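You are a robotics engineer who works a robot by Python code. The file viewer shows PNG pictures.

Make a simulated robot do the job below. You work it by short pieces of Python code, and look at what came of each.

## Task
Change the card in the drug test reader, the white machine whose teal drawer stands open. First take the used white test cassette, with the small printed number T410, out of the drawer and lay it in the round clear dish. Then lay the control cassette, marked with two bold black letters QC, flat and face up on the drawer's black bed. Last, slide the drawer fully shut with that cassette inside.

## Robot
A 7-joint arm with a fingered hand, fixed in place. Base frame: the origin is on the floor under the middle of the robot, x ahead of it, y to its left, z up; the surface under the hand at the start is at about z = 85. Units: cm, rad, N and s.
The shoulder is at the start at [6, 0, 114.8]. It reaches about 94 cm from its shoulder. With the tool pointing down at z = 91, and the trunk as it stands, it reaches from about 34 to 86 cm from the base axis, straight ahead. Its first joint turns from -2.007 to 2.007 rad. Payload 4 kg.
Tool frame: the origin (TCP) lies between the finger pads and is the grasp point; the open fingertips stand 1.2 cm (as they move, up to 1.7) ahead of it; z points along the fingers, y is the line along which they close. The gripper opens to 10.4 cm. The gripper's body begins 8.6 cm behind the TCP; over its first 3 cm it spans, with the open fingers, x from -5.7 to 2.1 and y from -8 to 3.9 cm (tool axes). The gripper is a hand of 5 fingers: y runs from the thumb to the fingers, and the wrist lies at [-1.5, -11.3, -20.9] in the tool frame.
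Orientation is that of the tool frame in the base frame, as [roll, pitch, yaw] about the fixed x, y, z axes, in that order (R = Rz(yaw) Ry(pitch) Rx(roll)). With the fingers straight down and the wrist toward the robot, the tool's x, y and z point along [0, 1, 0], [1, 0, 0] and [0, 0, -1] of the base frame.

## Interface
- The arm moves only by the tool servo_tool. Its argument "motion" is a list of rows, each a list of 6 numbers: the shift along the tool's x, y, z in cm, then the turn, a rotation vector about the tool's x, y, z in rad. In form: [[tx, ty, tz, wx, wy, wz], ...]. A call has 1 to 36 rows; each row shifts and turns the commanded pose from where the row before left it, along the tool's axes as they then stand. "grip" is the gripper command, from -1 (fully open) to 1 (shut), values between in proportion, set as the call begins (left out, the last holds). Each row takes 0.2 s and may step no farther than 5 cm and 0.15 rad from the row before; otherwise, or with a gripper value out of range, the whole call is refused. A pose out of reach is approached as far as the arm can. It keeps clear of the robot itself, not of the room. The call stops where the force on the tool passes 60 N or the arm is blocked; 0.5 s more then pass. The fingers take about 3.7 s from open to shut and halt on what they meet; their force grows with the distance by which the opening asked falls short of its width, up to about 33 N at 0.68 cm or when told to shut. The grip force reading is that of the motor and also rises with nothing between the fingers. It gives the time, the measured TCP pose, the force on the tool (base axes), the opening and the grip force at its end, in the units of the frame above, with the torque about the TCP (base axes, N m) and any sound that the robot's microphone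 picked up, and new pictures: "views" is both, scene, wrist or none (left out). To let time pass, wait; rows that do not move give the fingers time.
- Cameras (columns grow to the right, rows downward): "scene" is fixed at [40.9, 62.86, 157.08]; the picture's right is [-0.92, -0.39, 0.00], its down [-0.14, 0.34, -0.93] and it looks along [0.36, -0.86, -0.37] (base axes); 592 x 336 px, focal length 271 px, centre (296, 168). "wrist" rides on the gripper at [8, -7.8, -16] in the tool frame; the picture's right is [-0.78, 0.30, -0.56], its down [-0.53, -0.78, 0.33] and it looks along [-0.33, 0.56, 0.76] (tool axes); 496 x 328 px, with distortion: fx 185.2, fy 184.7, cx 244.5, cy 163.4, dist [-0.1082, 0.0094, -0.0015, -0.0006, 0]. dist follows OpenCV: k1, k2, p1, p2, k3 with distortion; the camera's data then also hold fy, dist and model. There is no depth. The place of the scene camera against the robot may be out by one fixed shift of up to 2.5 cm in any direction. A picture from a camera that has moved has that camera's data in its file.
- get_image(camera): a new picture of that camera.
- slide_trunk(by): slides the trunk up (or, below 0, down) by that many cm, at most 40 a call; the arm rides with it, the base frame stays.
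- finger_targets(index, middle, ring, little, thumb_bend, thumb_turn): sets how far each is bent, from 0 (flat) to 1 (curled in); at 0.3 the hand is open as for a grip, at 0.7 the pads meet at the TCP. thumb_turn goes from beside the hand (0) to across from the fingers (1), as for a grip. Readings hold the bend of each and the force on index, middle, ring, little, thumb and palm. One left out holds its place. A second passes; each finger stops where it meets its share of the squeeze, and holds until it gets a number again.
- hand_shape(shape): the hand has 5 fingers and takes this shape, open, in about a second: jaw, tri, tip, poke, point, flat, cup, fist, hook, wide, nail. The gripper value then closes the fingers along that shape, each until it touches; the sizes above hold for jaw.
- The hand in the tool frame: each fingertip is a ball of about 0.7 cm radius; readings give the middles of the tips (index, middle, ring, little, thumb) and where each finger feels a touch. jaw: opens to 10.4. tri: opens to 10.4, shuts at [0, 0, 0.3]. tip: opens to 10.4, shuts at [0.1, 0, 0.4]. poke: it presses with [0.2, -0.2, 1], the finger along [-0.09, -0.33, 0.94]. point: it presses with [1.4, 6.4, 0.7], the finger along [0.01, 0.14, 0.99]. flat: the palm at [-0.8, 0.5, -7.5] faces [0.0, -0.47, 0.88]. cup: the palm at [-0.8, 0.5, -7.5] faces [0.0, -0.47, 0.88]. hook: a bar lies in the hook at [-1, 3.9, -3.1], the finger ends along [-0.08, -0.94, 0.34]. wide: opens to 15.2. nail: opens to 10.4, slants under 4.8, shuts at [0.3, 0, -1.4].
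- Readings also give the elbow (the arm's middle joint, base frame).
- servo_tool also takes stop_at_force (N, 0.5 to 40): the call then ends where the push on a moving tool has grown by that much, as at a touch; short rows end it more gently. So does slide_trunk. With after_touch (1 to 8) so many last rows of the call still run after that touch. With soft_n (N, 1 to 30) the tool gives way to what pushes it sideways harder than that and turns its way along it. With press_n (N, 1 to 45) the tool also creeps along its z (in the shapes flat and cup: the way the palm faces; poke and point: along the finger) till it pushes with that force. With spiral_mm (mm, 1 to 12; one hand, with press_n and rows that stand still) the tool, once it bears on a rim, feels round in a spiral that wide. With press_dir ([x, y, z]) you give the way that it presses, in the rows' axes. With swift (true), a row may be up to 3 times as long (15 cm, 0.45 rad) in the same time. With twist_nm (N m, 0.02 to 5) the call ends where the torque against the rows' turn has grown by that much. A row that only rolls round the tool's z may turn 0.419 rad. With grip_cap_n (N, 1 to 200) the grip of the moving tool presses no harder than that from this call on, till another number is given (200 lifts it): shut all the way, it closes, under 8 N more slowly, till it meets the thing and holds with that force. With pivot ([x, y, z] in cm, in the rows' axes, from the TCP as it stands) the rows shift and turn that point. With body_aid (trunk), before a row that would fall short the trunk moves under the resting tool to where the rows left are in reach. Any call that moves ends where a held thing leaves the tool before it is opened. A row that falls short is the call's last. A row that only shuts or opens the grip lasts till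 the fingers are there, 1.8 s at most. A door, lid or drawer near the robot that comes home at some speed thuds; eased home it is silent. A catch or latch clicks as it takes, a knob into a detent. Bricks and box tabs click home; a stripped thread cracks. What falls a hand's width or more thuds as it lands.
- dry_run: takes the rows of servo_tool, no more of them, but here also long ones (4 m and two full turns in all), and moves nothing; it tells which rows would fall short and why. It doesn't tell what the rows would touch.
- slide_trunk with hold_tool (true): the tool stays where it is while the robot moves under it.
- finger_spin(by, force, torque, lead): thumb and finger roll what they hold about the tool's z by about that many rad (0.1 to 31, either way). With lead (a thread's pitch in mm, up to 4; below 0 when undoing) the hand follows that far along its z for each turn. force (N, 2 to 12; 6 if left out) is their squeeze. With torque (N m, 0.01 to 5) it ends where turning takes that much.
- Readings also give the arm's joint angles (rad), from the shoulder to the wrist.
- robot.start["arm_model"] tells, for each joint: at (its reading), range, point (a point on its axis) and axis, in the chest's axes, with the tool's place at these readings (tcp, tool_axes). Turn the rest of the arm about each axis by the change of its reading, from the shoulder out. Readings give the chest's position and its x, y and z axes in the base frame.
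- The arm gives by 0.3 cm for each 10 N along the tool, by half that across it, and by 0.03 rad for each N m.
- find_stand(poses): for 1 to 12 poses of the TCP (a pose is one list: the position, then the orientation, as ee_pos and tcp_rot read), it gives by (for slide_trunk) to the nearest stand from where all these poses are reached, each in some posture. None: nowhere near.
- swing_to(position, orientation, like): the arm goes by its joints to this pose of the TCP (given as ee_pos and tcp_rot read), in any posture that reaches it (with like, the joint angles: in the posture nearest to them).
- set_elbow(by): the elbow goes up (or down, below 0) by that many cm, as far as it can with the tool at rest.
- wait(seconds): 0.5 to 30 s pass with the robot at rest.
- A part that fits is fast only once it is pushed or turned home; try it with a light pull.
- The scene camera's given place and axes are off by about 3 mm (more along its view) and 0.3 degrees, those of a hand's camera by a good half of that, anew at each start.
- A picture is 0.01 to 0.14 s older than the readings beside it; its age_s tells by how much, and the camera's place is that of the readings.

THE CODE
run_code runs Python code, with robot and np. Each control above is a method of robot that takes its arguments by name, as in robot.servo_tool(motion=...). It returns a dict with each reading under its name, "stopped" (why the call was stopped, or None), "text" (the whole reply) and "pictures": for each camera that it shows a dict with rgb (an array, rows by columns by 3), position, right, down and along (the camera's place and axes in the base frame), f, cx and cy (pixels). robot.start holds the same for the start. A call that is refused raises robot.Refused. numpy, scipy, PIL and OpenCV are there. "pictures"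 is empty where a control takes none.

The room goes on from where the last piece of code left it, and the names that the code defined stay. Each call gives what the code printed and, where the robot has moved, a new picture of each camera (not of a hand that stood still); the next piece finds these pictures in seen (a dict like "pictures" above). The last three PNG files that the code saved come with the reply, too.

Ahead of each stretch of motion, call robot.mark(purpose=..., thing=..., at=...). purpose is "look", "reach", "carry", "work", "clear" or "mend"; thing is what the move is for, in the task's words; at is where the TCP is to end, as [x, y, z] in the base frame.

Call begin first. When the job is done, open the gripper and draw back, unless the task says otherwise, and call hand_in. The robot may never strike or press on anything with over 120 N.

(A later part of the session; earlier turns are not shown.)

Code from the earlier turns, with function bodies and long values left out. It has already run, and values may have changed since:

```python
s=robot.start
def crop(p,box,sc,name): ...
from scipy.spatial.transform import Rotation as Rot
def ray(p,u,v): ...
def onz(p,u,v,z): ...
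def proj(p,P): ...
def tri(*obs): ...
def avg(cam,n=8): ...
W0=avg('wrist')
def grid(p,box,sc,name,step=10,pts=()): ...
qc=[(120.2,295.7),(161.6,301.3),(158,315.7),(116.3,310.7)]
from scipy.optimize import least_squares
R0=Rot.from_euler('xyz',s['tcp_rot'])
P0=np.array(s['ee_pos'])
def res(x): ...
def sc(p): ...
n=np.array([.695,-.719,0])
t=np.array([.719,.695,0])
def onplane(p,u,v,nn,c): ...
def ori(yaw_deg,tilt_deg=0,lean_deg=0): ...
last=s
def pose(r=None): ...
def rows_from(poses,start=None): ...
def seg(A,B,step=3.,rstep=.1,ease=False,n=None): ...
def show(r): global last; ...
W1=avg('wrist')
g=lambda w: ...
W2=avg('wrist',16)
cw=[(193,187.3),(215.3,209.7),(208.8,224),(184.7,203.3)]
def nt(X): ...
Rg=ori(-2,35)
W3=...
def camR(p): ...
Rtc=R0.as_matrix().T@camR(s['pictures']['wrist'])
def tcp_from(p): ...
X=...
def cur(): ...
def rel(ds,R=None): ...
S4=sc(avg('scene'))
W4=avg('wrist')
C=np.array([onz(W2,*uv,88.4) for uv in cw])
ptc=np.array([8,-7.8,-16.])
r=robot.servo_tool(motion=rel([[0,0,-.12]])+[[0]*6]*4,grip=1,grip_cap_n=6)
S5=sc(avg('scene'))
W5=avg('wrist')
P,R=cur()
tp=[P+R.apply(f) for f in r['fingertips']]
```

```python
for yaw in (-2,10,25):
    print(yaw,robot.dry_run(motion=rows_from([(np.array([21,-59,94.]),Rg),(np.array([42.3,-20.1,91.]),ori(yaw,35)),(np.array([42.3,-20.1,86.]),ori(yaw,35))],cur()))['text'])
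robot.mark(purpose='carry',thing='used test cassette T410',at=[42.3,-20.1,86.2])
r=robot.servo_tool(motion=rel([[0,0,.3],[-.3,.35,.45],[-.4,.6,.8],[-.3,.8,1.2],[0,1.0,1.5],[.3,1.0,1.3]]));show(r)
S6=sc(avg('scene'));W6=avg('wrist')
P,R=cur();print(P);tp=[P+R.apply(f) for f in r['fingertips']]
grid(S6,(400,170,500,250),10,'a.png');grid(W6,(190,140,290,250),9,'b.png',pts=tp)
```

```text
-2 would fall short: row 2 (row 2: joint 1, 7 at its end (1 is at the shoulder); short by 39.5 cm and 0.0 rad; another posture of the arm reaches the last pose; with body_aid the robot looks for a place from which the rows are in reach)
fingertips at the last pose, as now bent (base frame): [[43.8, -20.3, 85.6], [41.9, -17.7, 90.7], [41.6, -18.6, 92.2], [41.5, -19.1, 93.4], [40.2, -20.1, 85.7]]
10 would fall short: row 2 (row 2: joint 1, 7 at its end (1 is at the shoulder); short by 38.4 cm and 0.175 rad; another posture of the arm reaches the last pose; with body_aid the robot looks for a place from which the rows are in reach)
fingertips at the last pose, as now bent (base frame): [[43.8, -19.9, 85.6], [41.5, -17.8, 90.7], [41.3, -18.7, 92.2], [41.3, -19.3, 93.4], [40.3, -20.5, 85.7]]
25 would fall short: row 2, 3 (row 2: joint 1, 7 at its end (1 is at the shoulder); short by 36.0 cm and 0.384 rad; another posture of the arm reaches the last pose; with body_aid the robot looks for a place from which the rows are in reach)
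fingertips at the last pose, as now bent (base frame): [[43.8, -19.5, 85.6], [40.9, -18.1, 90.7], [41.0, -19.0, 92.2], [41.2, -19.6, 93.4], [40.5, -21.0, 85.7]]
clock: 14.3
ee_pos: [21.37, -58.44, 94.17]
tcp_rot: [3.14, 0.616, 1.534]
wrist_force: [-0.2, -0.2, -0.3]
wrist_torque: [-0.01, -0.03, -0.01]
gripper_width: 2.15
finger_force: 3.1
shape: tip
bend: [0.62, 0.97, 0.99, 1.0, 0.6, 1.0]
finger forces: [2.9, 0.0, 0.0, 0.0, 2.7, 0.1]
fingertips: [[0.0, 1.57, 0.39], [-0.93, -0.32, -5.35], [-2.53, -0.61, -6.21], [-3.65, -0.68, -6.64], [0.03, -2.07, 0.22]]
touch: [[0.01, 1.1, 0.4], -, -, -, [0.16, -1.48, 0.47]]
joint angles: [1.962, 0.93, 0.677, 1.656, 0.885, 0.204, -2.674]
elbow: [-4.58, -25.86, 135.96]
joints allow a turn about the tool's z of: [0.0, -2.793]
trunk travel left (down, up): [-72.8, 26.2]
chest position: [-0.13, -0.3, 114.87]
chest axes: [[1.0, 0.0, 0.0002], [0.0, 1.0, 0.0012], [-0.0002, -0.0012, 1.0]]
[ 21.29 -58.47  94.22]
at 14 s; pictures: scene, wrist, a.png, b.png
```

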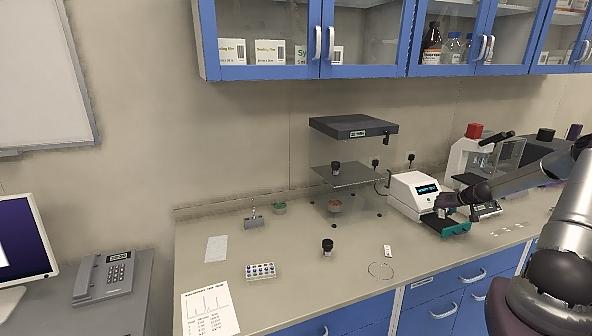

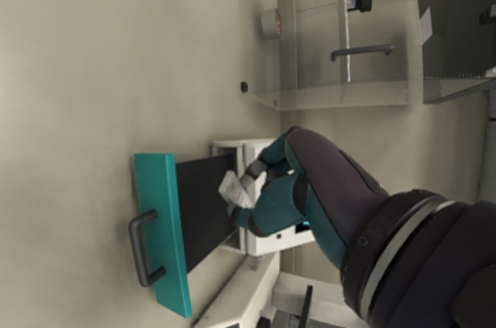

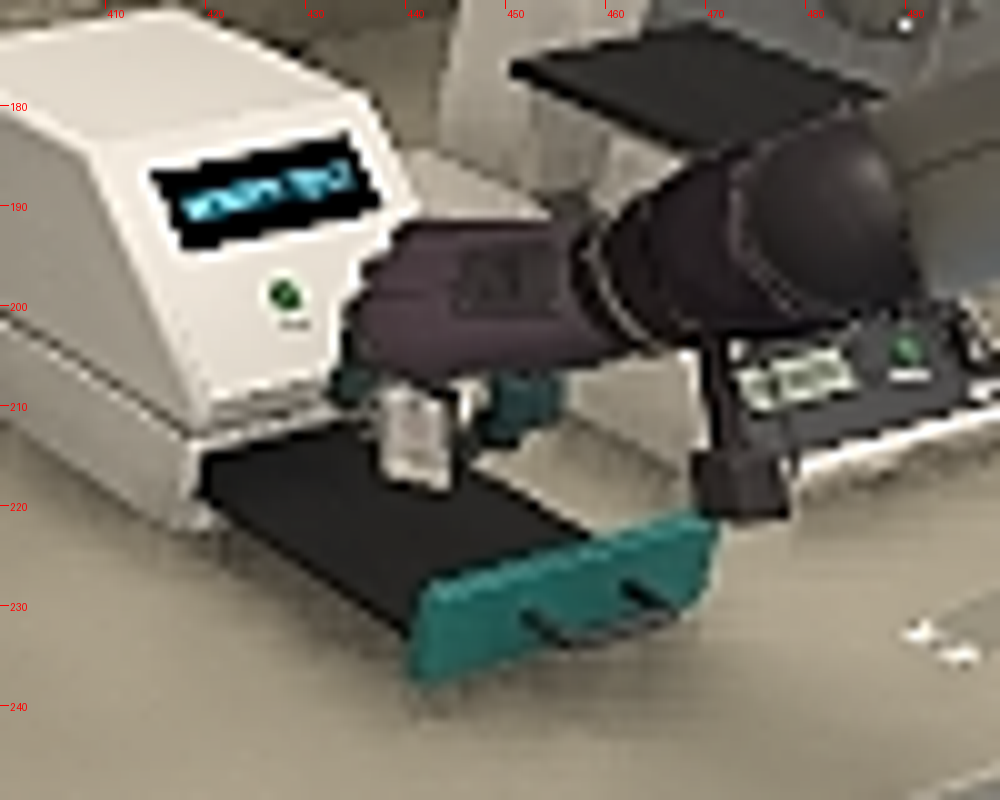

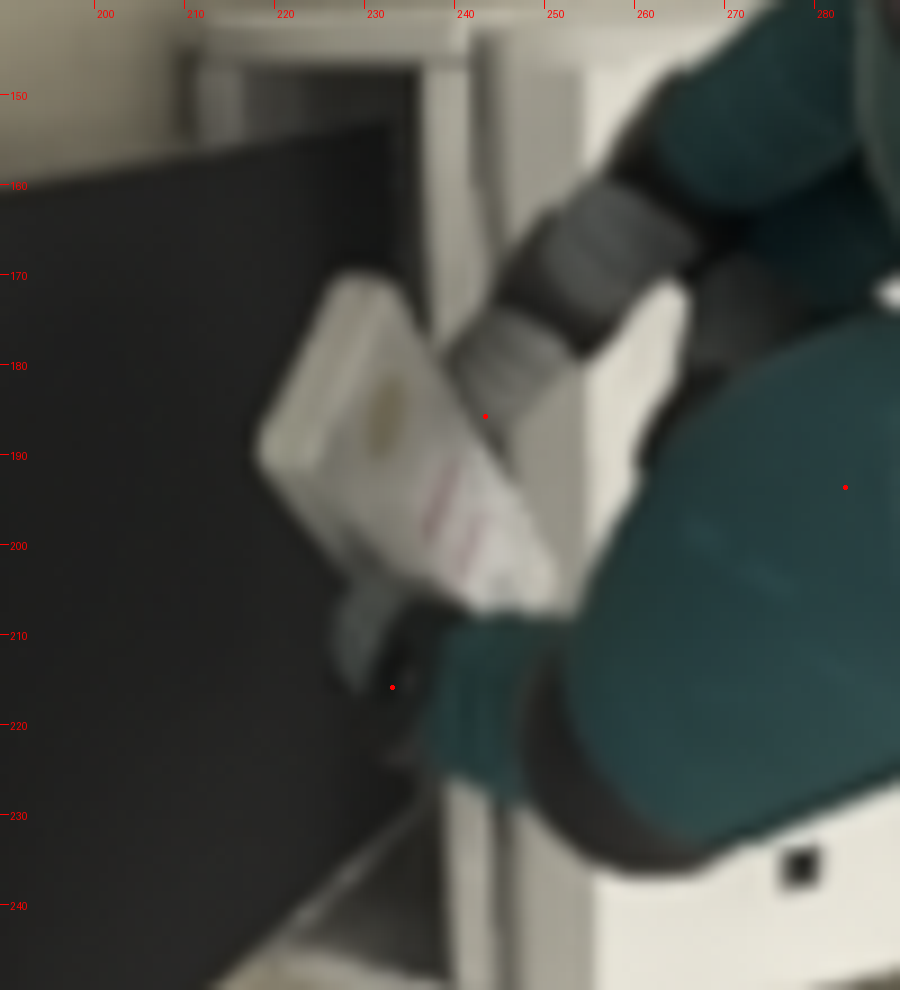

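```python
am=s['arm_model']
def fk(q,chest=np.array([0,-.2,114.8])):
    Rm=np.eye(3);p=np.zeros(3);pts=[]
    for i in range(7):
        a=np.array(am['axis'][i]);a/=np.linalg.norm(a);c=np.array(am['point'][i]);pts.append(Rm@c+p+chest)
        Ri=Rot.from_rotvec(a*(q[i]-am['at'][i])).as_matrix()
        p=p+Rm@(c-Ri@c);Rm=Rm@Ri
    return Rm@np.array(am['tcp'])+p+chest,Rot.from_matrix(Rm@np.array(am['tool_axes']).T),pts
print(fk(last['joint angles'])[0])
def ik(P,R,q0,dz=0):
    lo,hi=np.array(am['range']).T;q0=np.clip(q0,lo+1e-3,hi-1e-3)
    def f(q):
        p,Rm,_=fk(q);return np.r_[p+[0,0,dz]-P,30*(Rm.inv()*R).as_rotvec(),.1*(q-q0)]
    o=least_squares(f,q0,bounds=(lo,hi));return o.x,np.linalg.norm(o.fun[:6])
A=cur()
for yaw in (-60,-45,-30,-15,0,20,40):
    B=(np.array([42.3,-20.1,91.]),ori(yaw,35))
    ps=seg(A,B,step=3,ease=True)
    dr=robot.dry_run(motion=rows_from(ps+[(B[0]-[0,0,5],B[1])],A))
    q=np.array(last['joint angles'])
    for P,R in ps[2::3]+ps[-1:]: q,e=ik(P,R,q)
    print(yaw,dr['text'].split('\n')[0],q,round(e,2))
```

```text
[ 21.1  -58.46  94.32]
-60 every row is in reach [ 0.91  1.17  1.06  1.9   1.36 -1.71 -1.39] 0.0
-45 every row is in reach [ 0.95  1.11  1.03  2.04  1.22 -1.57 -1.49] 0.0
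-30 every row is in reach [ 1.    1.03  0.98  2.16  1.06 -1.4  -1.57] 0.0
-15 every row is in reach [ 1.03  0.92  0.89  2.27  0.87 -1.16 -1.6 ] 0.0
0 every row is in reach [ 1.29  1.05  1.03  2.34  0.62 -1.09 -1.86] 0.0
20 every row is in reach [ 1.32  0.84  0.82  2.36  0.18 -0.66 -1.68] 0.0
40 every row is in reach [ 1.56  0.93  0.91  2.29 -0.23 -0.3  -1.75] 0.0
at 14 s; pictures: scene, wrist
```

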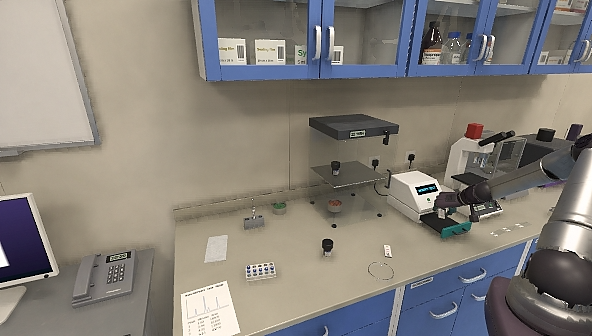

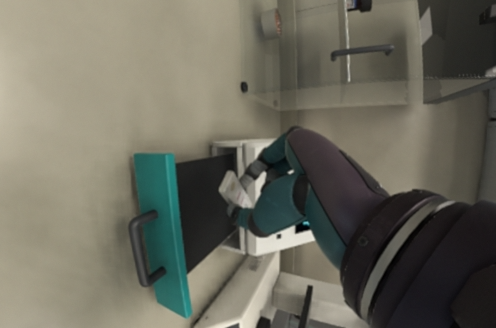

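```python
A=cur();Rd=ori(10,35)
off=Rot.from_euler('z',12,degrees=True).apply([.13,-.56,0])
B=(np.array([42.35,-20.6,89.8])-off,Rd)
ps=seg(A,B,step=2.6,ease=True);N=len(ps)
ps=[(P+[0,0,2.0*np.sin(np.pi*(i+1)/N)],R) for i,(P,R) in enumerate(ps)]
dr=robot.dry_run(motion=rows_from(ps+[(B[0]-[0,0,4],B[1])],A));print(N,dr['text'])
if 'every row' in dr['text']:
    robot.mark(purpose='carry',thing='used test cassette T410',at=(B[0]-[0,0,3.7]).tolist())
    r=robot.servo_tool(motion=rows_from(ps,A));show(r)
    S7=sc(avg('scene'));W7=avg('wrist',16)
    P,R=cur();print(P,B[0])
    ring=[np.array([42.35+4.35*np.cos(a),-20.6+4.35*np.sin(a),86.4]) for a in np.arange(0,6.28,.3927)]
    grid(S7,(340,200,460,310),8,'a.png',pts=ring);grid(W7,(150,130,290,260),8,'b.png',pts=ring)
```

```text
22 every row is in reach
fingertips at the last pose, as now bent (base frame): [[43.6, -20.0, 85.4], [41.2, -17.8, 90.7], [41.2, -18.7, 92.3], [41.2, -19.3, 93.3], [40.1, -20.6, 85.5]]
clock: 23.8
ee_pos: [41.99, -20.12, 89.69]
tcp_rot: [-3.134, 0.613, 1.747]
wrist_force: [-0.4, -0.7, -0.3]
wrist_torque: [-0.02, -0.02, 0.04]
gripper_width: 2.15
finger_force: 3.3
shape: tip
bend: [0.62, 0.97, 0.99, 1.0, 0.6, 1.0]
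finger forces: [2.9, 0.0, 0.0, 0.1, 2.6, 0.0]
fingertips: [[0.0, 1.57, 0.39], [-0.93, -0.32, -5.35], [-2.53, -0.61, -6.21], [-3.65, -0.68, -6.64], [0.03, -2.07, 0.22]]
touch: [[0.01, 1.06, 0.43], -, -, -, [0.16, -1.48, 0.45]]
joint angles: [-0.623, 1.342, -1.171, 2.363, 2.663, 1.044, -2.585]
elbow: [33.65, 19.93, 122.75]
joints allow a turn about the tool's z of: [0.175, -1.396]
trunk travel left (down, up): [-72.8, 26.2]
chest position: [0.07, 0.12, 114.85]
chest axes: [[1.0, 0.0, -0.0014], [0.0, 1.0, -0.0008], [0.0014, 0.0008, 1.0]]
[ 42.05 -20.15  89.74] [ 42.11 -20.08  89.8 ]
at 24 s; pictures: scene, wrist, a.png, b.png
```

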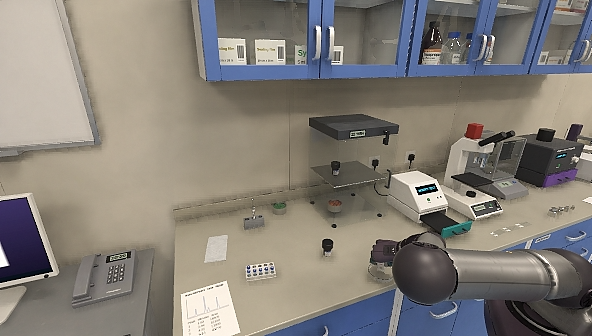

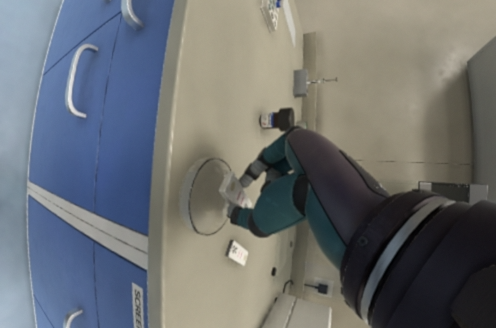

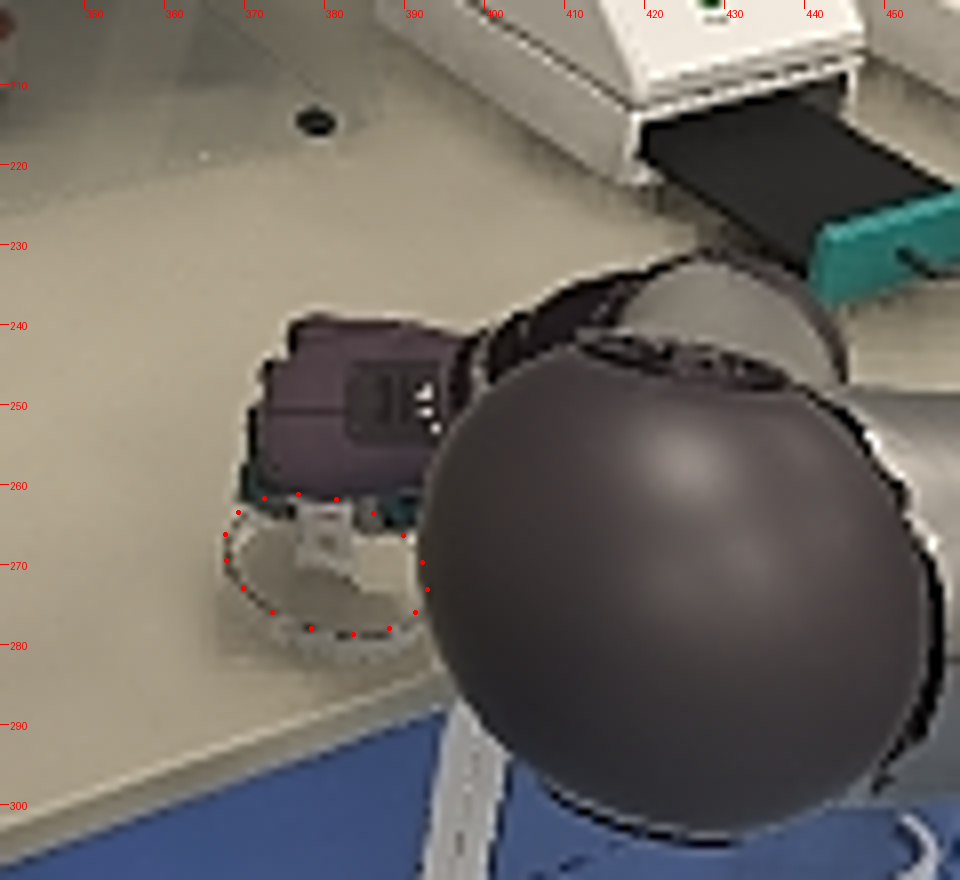

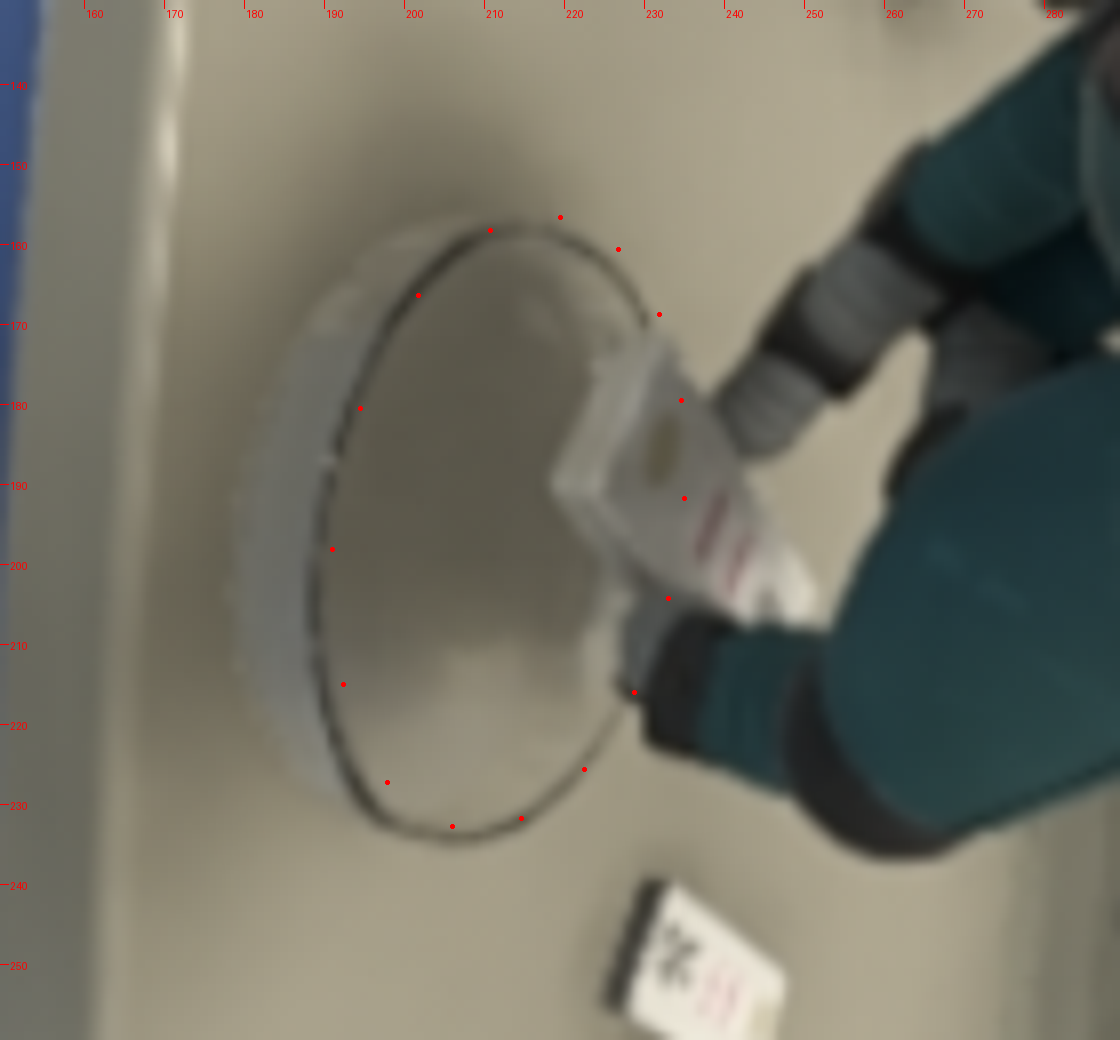

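```python
from scipy.ndimage import map_coordinates
def darkring(p,c,rad,angs,w=5):
    G=p['rgb'].astype(float).mean(2);out=[]
    for a in angs:
        f=lambda a:proj(p,c+rad*np.array([np.cos(a),np.sin(a),0]))
        u=f(a);tg=f(a+.01)-u;nn=np.array([tg[1],-tg[0]]);nn/=np.linalg.norm(nn)
        ks=np.arange(-w,w,.1);pts=u+ks[:,None]*nn
        V=lambda d:map_coordinates(G,(pts+d*nn)[:,::-1].T,order=3)
        v=V(0)-np.minimum(V(2),V(-2));i=v.argmin()
        if v[i]<-6: out.append(pts[i])
    return out
c0=np.array([42.35,-20.6,86.25])
r0=darkring(W0,c0,4.35,np.arange(0,6.28,.1),3)
r7=[u for u in darkring(W7,c0,4.35,np.arange(0,6.28,.1),4) if not(u[0]>215 and 168<u[1]<222)]
def f(x):
    return [np.linalg.norm(onz(p,*u,x[2])[:2]-x[:2])-x[3] for p,rr in ((W0,r0),(W7,r7)) for u in rr]
o=least_squares(f,[*c0,4.35],loss='soft_l1',f_scale=.05);print(len(r0),len(r7),o.x,np.std(o.fun));DISH=o.x
grid(W7,(218,232,256,272),22,'a.png',step=5)
for a,b in [(0,(233.3,239.5)),(1,(248,251.7)),(3,(227.5,256.3))]: print(tri((W0,*qc[a]),(W7,*b)))
# held cassette pose
def fitcas(p,obs,x0):
    def model(x,l): return x[:3]+Rot.from_euler('xyz',x[3:]).apply(l)
    def f(x): return np.r_[np.concatenate([proj(p,model(x,l))-uv for l,uv in obs]),(x[:3]-x0[:3])*2,(x[3:]-x0[3:])*5]
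    o=least_squares(f,x0);return o.x,o.fun
P,R=cur()
obs=[([1.24,3.48,0],(232.7,170.7)),([-1.24,3.48,0],(223.8,191.5)),([1.24,3.48,-.6],(226.7,170)),([-1.24,3.48,-.6],(217.7,190.3)),([1.24,-3.48,0],(251.7,203))]
x,e=fitcas(W7,obs,np.r_[P+off-[0,0,.33],0,0,np.radians(10)]);print(x[:3],x[:3]-P,np.degrees(x[3:]),e)
```

```text
63 44 [ 42.29 -20.68  86.15   4.32] 0.08005728848632376
(array([ 41.65, -30.27,  85.55]), [array([-0.04, -0.02,  0.01]), array([ 0.04,  0.02, -0.01])])
(array([ 42.91, -37.08,  85.63]), [array([-0.07, -0.03,  0.02]), array([ 0.07,  0.03, -0.02])])
(array([ 39.28, -30.81,  85.46]), [array([-0.08, -0.04,  0.03]), array([ 0.08,  0.04, -0.03])])
[ 42.4  -20.82  89.25] [ 0.35 -0.67 -0.49] [0.82 0.41 9.73] [-0.29 -0.63 -0.31  0.1   0.43 -0.28  0.24  0.59 -0.03  0.21  0.22 -0.3
 -0.32  0.07  0.04 -0.02]
at 24 s; pictures: a.png
```

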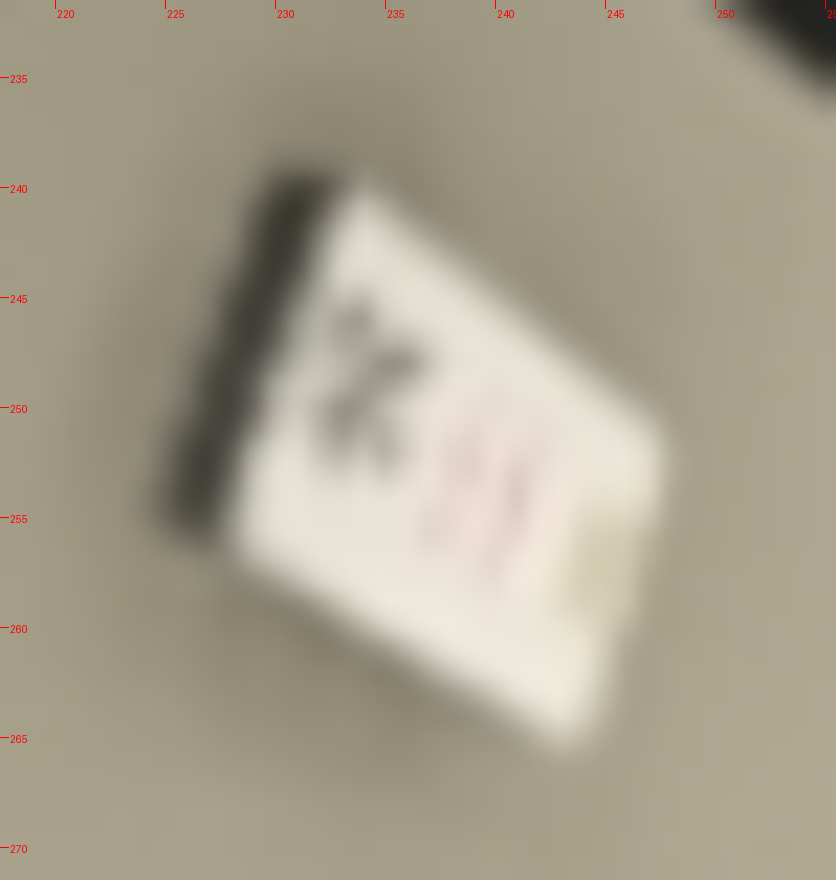

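```python
robot.mark(purpose='carry',thing='used test cassette T410',at=[42.0,-20.05,86.1])
r=robot.servo_tool(motion=rel([[-.04,.05,-.5],[-.03,.05,-.5]]+[[0,0,-.5]]*3+[[0,0,-.4],[0,0,-.25]]+[[0,0,-.12]]*9),stop_at_force=2.5);show(r)
S8=sc(avg('scene'));W8=avg('wrist',8)
P,R=cur();print(P)
grid(S8,(340,200,460,310),8,'a.png');grid(W8,(180,130,300,250),8,'b.png')
```

```text
clock: 26.0
ee_pos: [41.94, -20.12, 86.92]
tcp_rot: [-3.133, 0.612, 1.743]
wrist_force: [-0.1, 0.4, 0.0]
wrist_torque: [0.01, -0.01, -0.01]
gripper_width: 2.16
finger_force: 2.9
shape: tip
bend: [0.62, 0.97, 0.99, 1.0, 0.6, 1.0]
finger forces: [2.9, 0.0, 0.1, 0.1, 2.6, 0.0]
fingertips: [[0.0, 1.57, 0.39], [-0.93, -0.32, -5.35], [-2.53, -0.61, -6.21], [-3.65, -0.68, -6.64], [-0.04, -1.99, 0.29]]
touch: [[0.01, 1.08, 0.37], -, -, -, [0.09, -1.39, 0.44]]
joint angles: [-0.613, 1.421, -1.098, 2.339, 2.766, 1.059, -2.597]
elbow: [34.26, 19.9, 119.97]
joints allow a turn about the tool's z of: [0.0, -1.396]
trunk travel left (down, up): [-72.8, 26.2]
chest position: [0.07, 0.13, 114.85]
chest axes: [[1.0, 0.0, -0.0014], [0.0, 1.0, -0.0009], [0.0014, 0.0009, 1.0]]
stopped in row 8: the force on the tool changed by as much as was asked; the commanded pose now lies on the row's line, as far along as the tool got
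[ 41.93 -20.01  87.02]
at 26 s; pictures: scene, wrist, a.png, b.png
```

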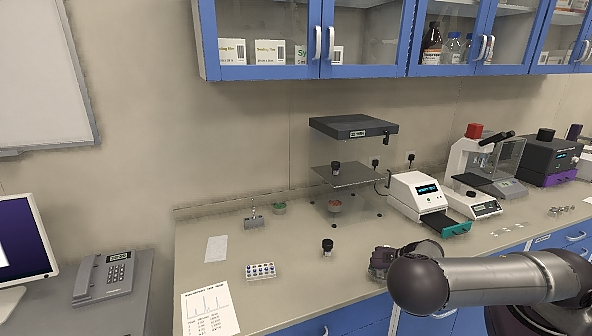

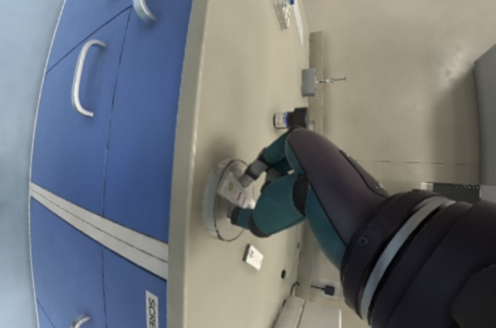

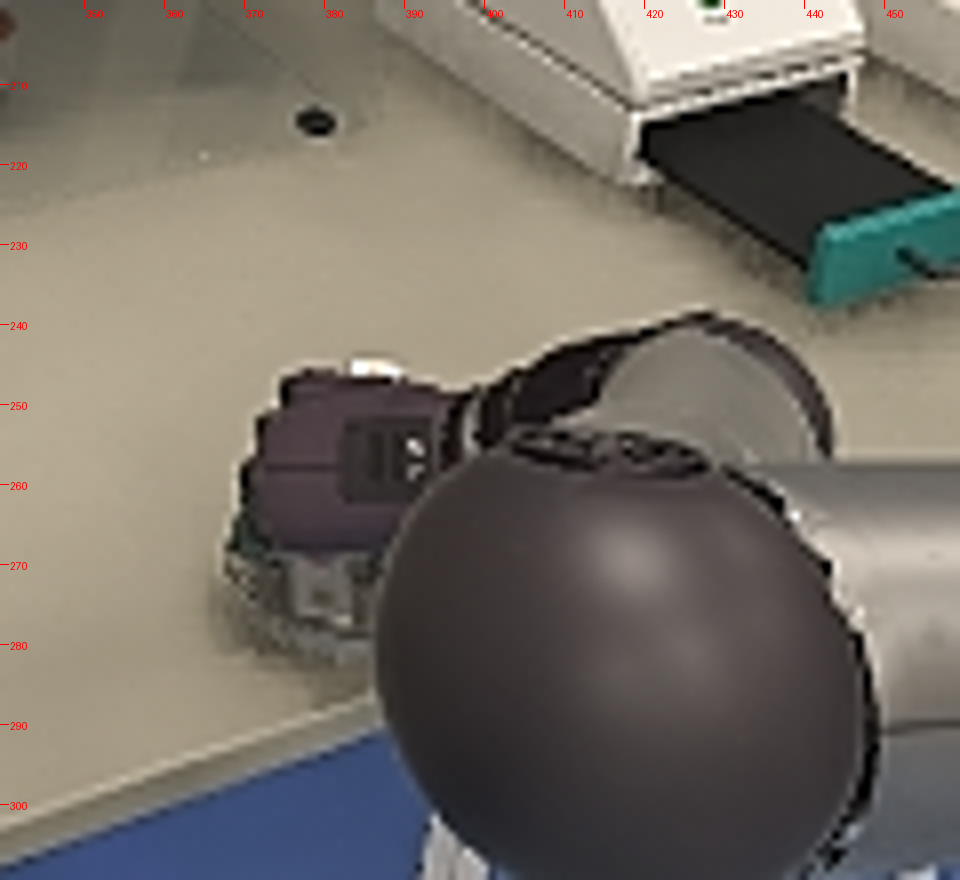

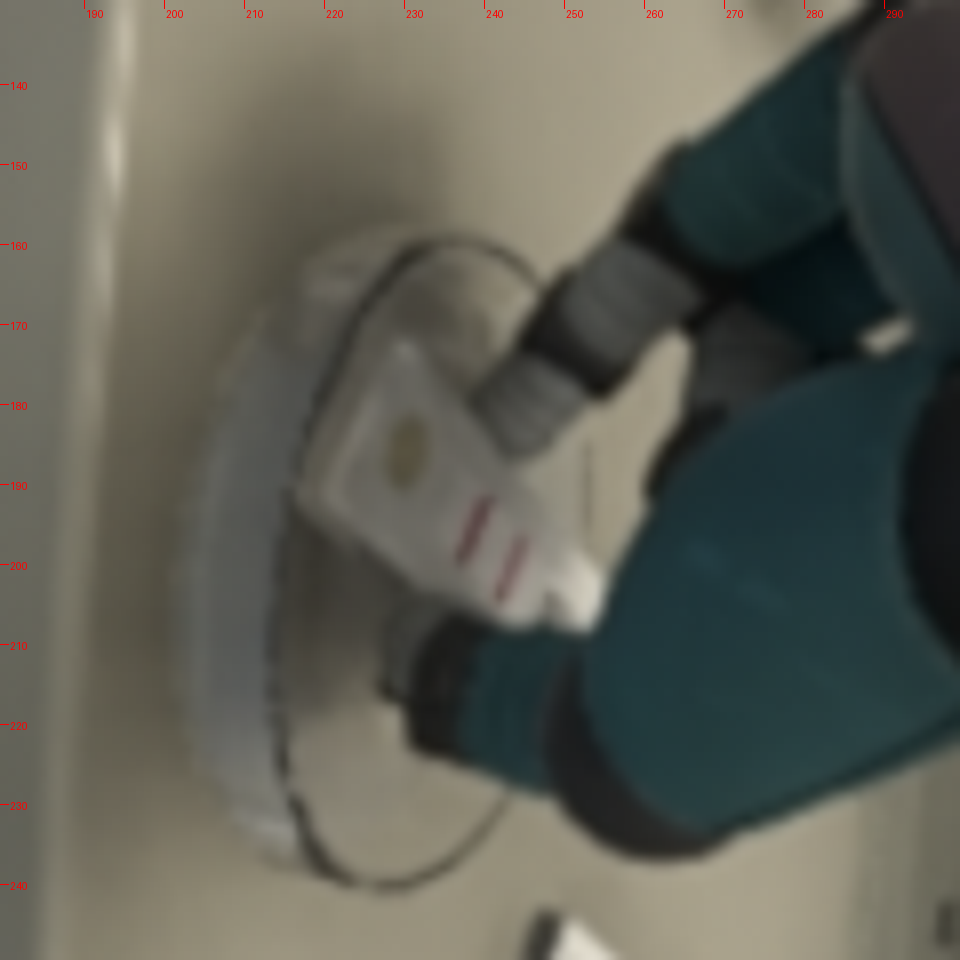

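```python
W8=avg('wrist',24)
r8=[u for u in darkring(W8,DISH[:3],DISH[3],np.arange(0,6.28,.1),3) if not(u[0]>240 and 166<u[1]<229 and not 186<u[1]<196)]
def fd(sets,fixr=None):
    def f(x):
        return [np.linalg.norm(onz(p,*u,x[2])[:2]-x[:2])-(fixr or x[3]) for p,rr in sets for u in rr]
    o=least_squares(f,DISH,loss='soft_l1',f_scale=.05);return o.x,np.std(o.fun)
print(fd([(W0,r0),(W8,r8)]),fd([(W8,r8)],4.32),fd([(W7,r7)],4.32),fd([(W7,r7),(W8,r8)]),fd([(W0,r0)],4.32),sep='\n')
We=dict(W8);We['rgb']=np.clip((W8['rgb'].astype(float)-50)*2.2,0,255).astype(np.uint8)
ring=[np.array([DISH[0]+DISH[3]*np.cos(a),DISH[1]+DISH[3]*np.sin(a),DISH[2]]) for a in np.arange(0,6.28,.3927)+np.radians(10)]
grid(We,(198,152,270,245),12,'a.png',step=5,pts=ring)
grid(W0,(22,230,104,305),12,'b.png',pts=ring)
```

```text
(array([ 42.31, -20.68,  86.21,   4.32]), np.float64(0.11400849968695809))
(array([ 42.05, -20.62,  86.27,   4.32]), np.float64(0.08544067290370831))
(array([ 42.16, -20.67,  86.2 ,   4.32]), np.float64(0.04770490365144125))
(array([ 42.01, -20.5 ,  86.35,   4.28]), np.float64(0.071578203412511))
(array([ 42.33, -20.63,  86.04,   4.32]), np.float64(0.030967050029399867))
at 26 s; pictures: a.png, b.png
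```

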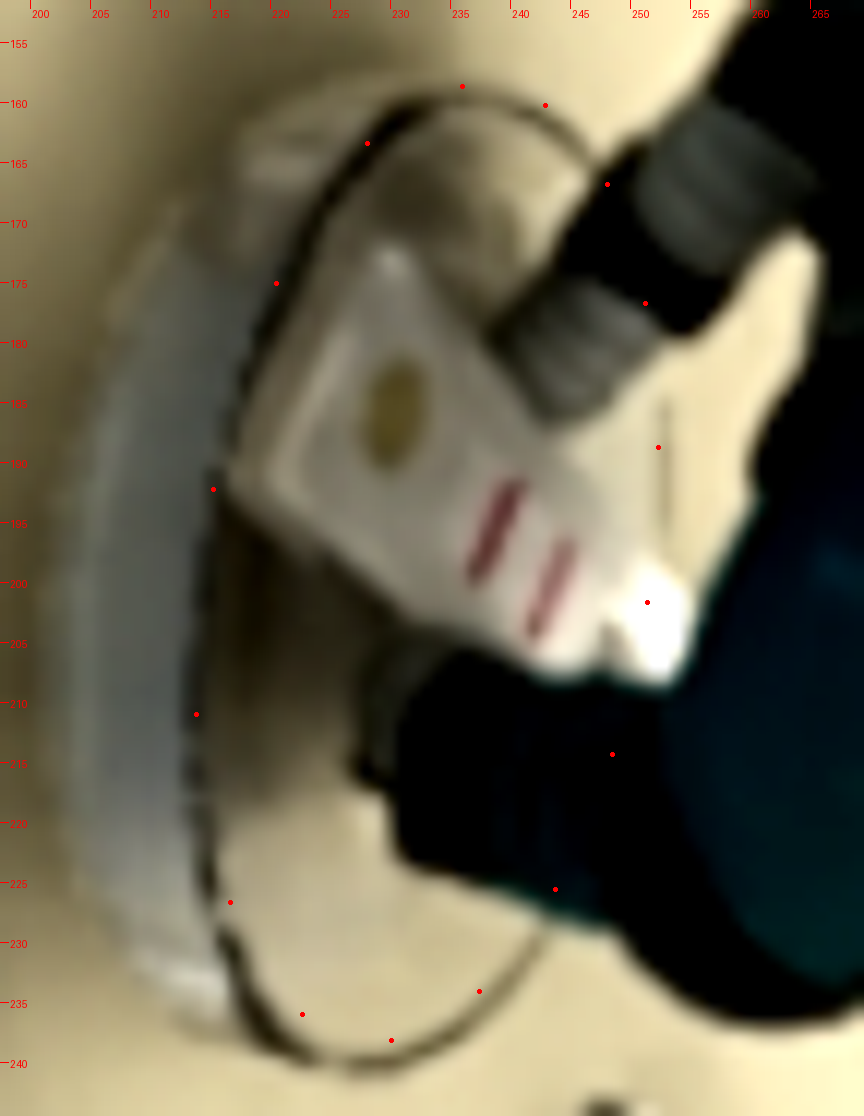

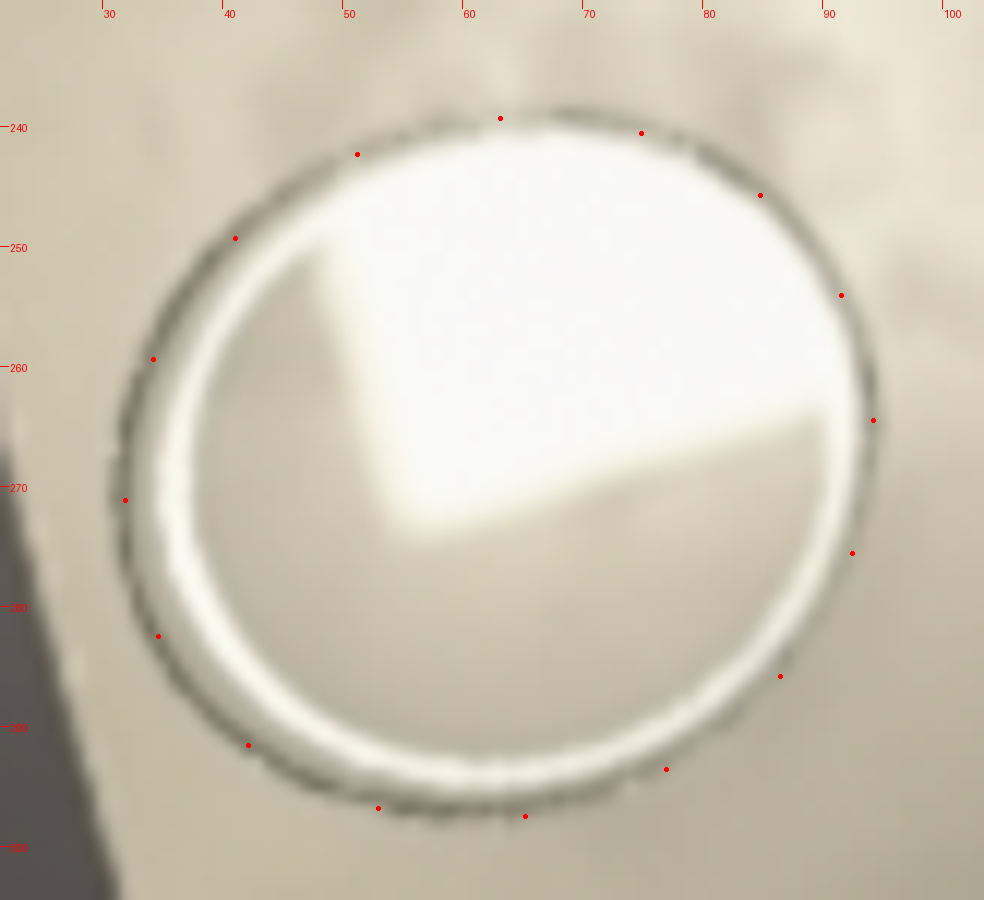

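```python
P,R=cur()
obs=[([1.24,3.5,0],(230.3,171.5)),([-1.24,3.5,0],(220.5,193)),([1.24,3.5,-.6],(225,171)),([-1.24,3.5,-.6],(215.7,192)),([1.24,3.5*-1,0],(255.3,202))]
x,e=fitcas(W8,obs,np.r_[P+[.35,-.7,-.4],-.1,0,np.radians(10)]);print(x[:3],x[:3]-P,np.degrees(x[3:]),e)
robot.mark(purpose='carry',thing='used test cassette T410',at=[41.65,-19.7,86.15])
r=robot.servo_tool(motion=rel([[-.15,.17,0],[-.13,.16,-.03]]+[[0,0,-.12]]*11),stop_at_force=3);show(r)
S9=sc(avg('scene'));W9=avg('wrist',16)
P,R=cur();print(P)
def enh(W):
    We=dict(W);We['rgb']=np.clip((W['rgb'].astype(float)-35)*1.8,0,255).astype(np.uint8);return We
grid(S9,(340,200,460,310),8,'a.png');grid(enh(W9),(198,150,280,250),11,'b.png',step=5,pts=ring)
```

```text
[ 42.4  -20.82  86.54] [ 0.46 -0.81 -0.48] [-4.54 -2.27 12.63] [-0.2  -0.39  0.09  0.06  0.24 -0.17 -0.12  0.36 -0.    0.15  0.23 -0.21
 -0.17  0.1  -0.2   0.23]
clock: 27.9
ee_pos: [41.84, -19.6, 86.73]
tcp_rot: [-3.133, 0.612, 1.743]
wrist_force: [-0.7, -0.8, 2.6]
wrist_torque: [-0.02, 0.05, 0.0]
gripper_width: 1.98
finger_force: 4.4
shape: tip
bend: [0.62, 0.99, 1.0, 1.0, 0.6, 1.0]
finger forces: [3.7, 0.0, 0.0, 0.1, 4.4, 0.0]
fingertips: [[-0.04, 1.5, 0.34], [-0.86, -0.26, -5.52], [-2.53, -0.61, -6.21], [-3.66, -0.6, -6.75], [-0.04, -1.87, 0.26]]
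touch: [[0.09, 1.03, 0.5], -, -, -, [0.23, -1.47, 0.5]]
joint angles: [-0.621, 1.429, -1.089, 2.346, 2.784, 1.059, -2.599]
elbow: [34.1, 20.05, 119.63]
joints allow a turn about the tool's z of: [0.0, -1.396]
trunk travel left (down, up): [-72.8, 26.2]
chest position: [0.05, 0.15, 114.85]
chest axes: [[1.0, 0.0, -0.0012], [0.0, 1.0, -0.001], [0.0012, 0.001, 1.0]]
stopped in row 7: the force on the tool changed by as much as was asked; the commanded pose now lies on the row's line, as far along as the tool got
[ 41.79 -19.7   86.67]
at 28 s; pictures: scene, wrist, a.png, b.png
```

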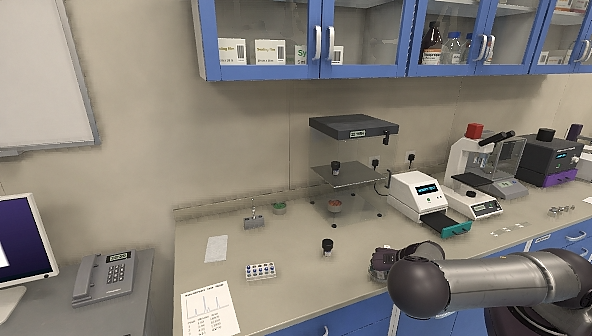

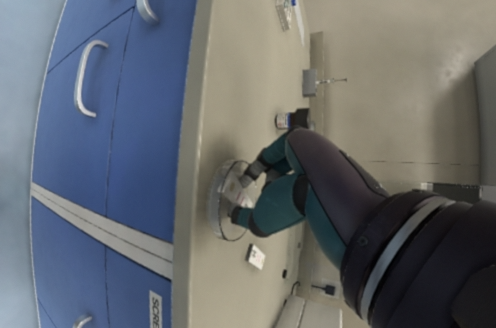

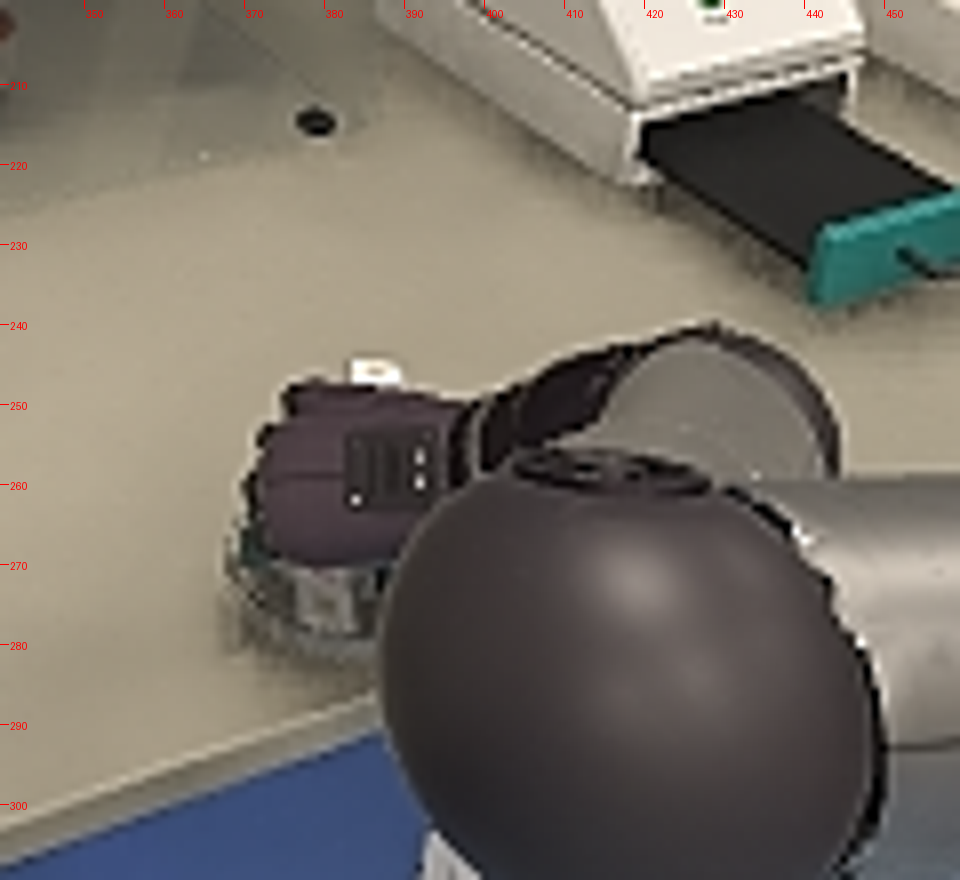

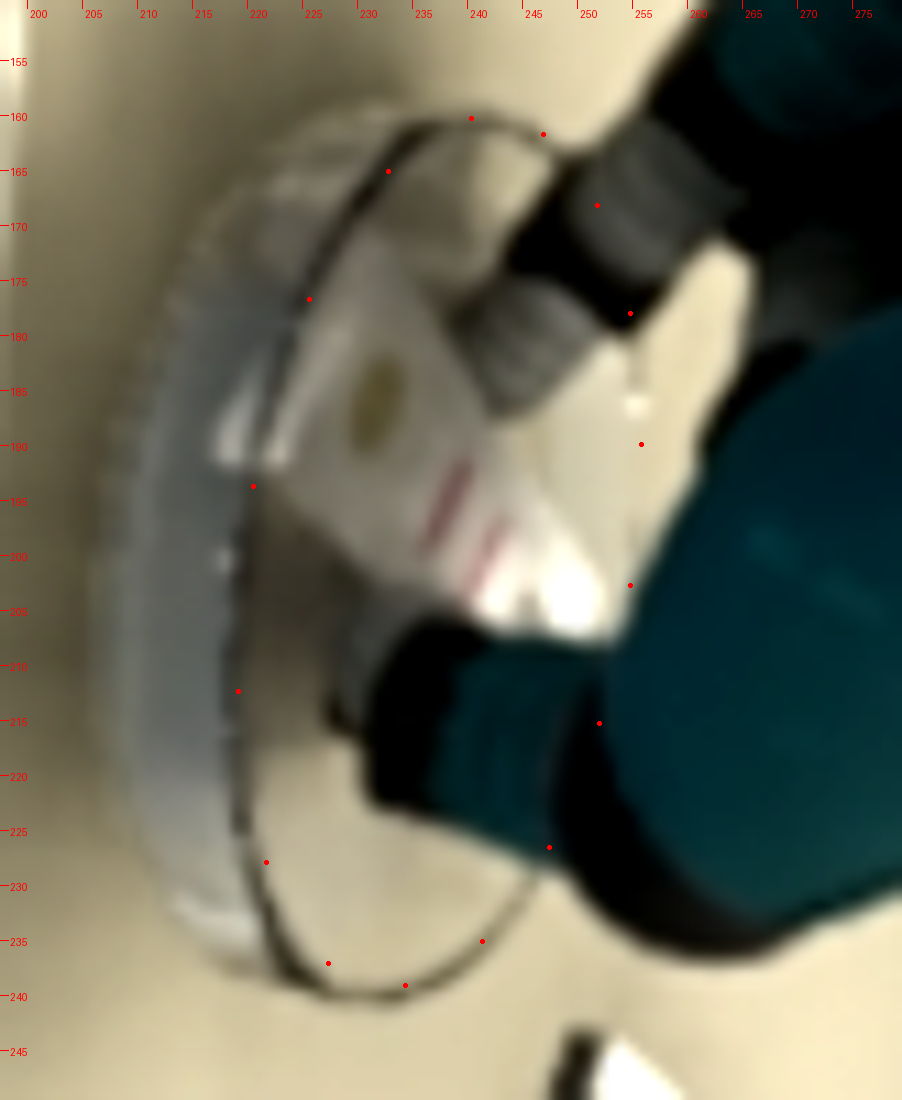

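```python
A=cur()
def NT(a,b,z): return a*n+b*t+np.array([0,0,z])
for tilt in (0,15,35):
  for yaw2 in (-46,-20):
    K=[A,(A[0]+[0,0,3.5],A[1]),(np.array([41,-33.8,90.]),ori(10.5,tilt)),(np.array([41,-33.8,86.]),ori(10.5,tilt)),(np.array([39.5,-36,93.]),ori(10.5,tilt)),(NT(58,-29,95),ori(yaw2,tilt)),(NT(58,-29,88.7),ori(yaw2,tilt))]
    ps=[];qs=[];q=np.array(last['joint angles'])
    for a,b in zip(K[:-1],K[1:]):
        sg=seg(a,b,step=3,rstep=.12);ps+=sg
        for P,R in sg:q,e=ik(P,R,q)
        qs.append(np.r_[q,fk(q)[2][3]])
    print(tilt,yaw2,len(ps),robot.dry_run(motion=rows_from(ps,A))['text'].split('\n')[0]);print(np.array(qs)[[2,5]])
```

```text
0 -46 27 every row is in reach
[[  0.21   1.36  -1.15   1.74   1.99   1.48  -2.21  39.36  -7.18 122.06]
 [  0.86   1.44  -1.24   1.33   2.03   1.2   -1.56  28.53 -26.39 119.42]]
0 -20 27 every row is in reach
[[  0.21   1.36  -1.15   1.74   1.99   1.48  -2.21  39.36  -7.18 122.06]
 [  1.01   1.46  -1.22   1.11   1.95   1.45  -1.84  24.33 -29.61 118.62]]
15 -46 26 every row is in reach
[[  0.06   1.38  -1.17   1.92   2.21   1.36  -2.43  40.15  -2.27 121.47]
 [  0.7    1.47  -1.29   1.47   2.12   1.01  -1.71  32.55 -22.46 118.51]]
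15 -20 26 every row is in reach
[[  0.06   1.38  -1.17   1.92   2.21   1.36  -2.43  40.15  -2.27 121.47]
 [  0.85   1.46  -1.27   1.35   2.11   1.3   -2.1   28.87 -26.21 118.69]]
35 -46 26 every row is in reach
[[ -0.13   1.5   -1.16   2.09   2.63   1.27  -2.69  40.45   4.57 117.26]
 [  0.51   1.53  -1.3    1.6    2.31   0.71  -1.96  36.4  -17.16 116.15]]
35 -20 26 every row is in reach
[[ -0.13   1.5   -1.16   2.09   2.63   1.27  -2.69  40.45   4.57 117.26]
 [  0.66   1.54  -1.31   1.6    2.45   1.15  -2.43  33.57 -21.47 115.85]]
at 28 s; pictures: scene, wrist
```

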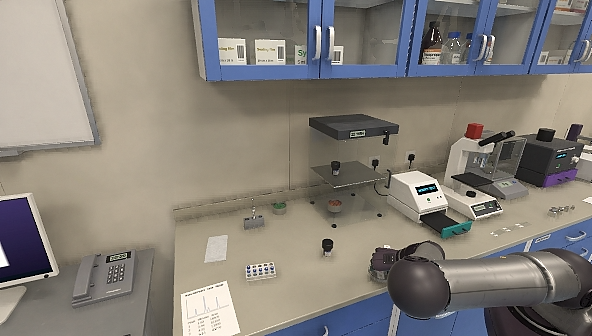

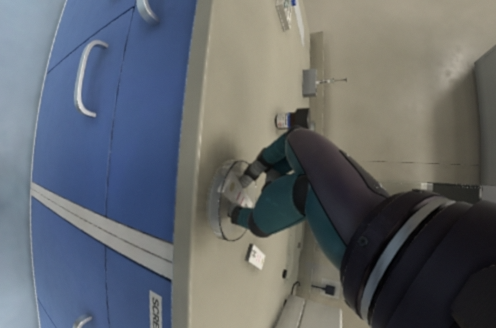

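```python
robot.mark(purpose='clear',thing='used test cassette T410',at=[41.8,-19.7,90.3])
r=robot.servo_tool(motion=rel([[0,0,.05],[0,0,.05],[0,0,0],[0,0,0],[0,0,.1],[0,0,.4],[0,0,.8],[0,0,1.1],[0,0,1.1]]),grip=g(3.7));show(r)
S10=sc(avg('scene'));W10=avg('wrist',16)
P,R=cur();print(P)
grid(S10,(340,200,460,310),8,'a.png');grid(enh(W10),(165,145,275,250),9,'b.png',step=5,pts=ring)
```

```text
clock: 30.9
ee_pos: [41.6, -19.74, 90.09]
tcp_rot: [-3.136, 0.613, 1.745]
wrist_force: [-0.2, -0.8, 0.1]
wrist_torque: [0.06, 0.02, 0.02]
gripper_width: 3.93
finger_force: 0.1
shape: tip
bend: [0.55, 0.93, 0.95, 0.96, 0.55, 1.0]
finger forces: [0.0, 0.0, 0.0, 0.1, 0.0, 0.1]
fingertips: [[0.05, 2.56, 0.4], [-0.92, -0.41, -4.73], [-2.54, -0.72, -5.51], [-3.63, -0.83, -6.19], [-0.05, -2.62, 0.28]]
joint angles: [-0.641, 1.34, -1.19, 2.381, 2.649, 1.051, -2.571]
elbow: [33.27, 20.27, 122.79]
joints allow a turn about the tool's z of: [0.175, -1.396]
trunk travel left (down, up): [-72.8, 26.2]
chest position: [0.06, 0.14, 114.85]
chest axes: [[1.0, 0.0, -0.0013], [0.0, 1.0, -0.0009], [0.0013, 0.0009, 1.0]]
[ 41.69 -19.78  90.32]
at 31 s; pictures: scene, wrist, a.png, b.png
```

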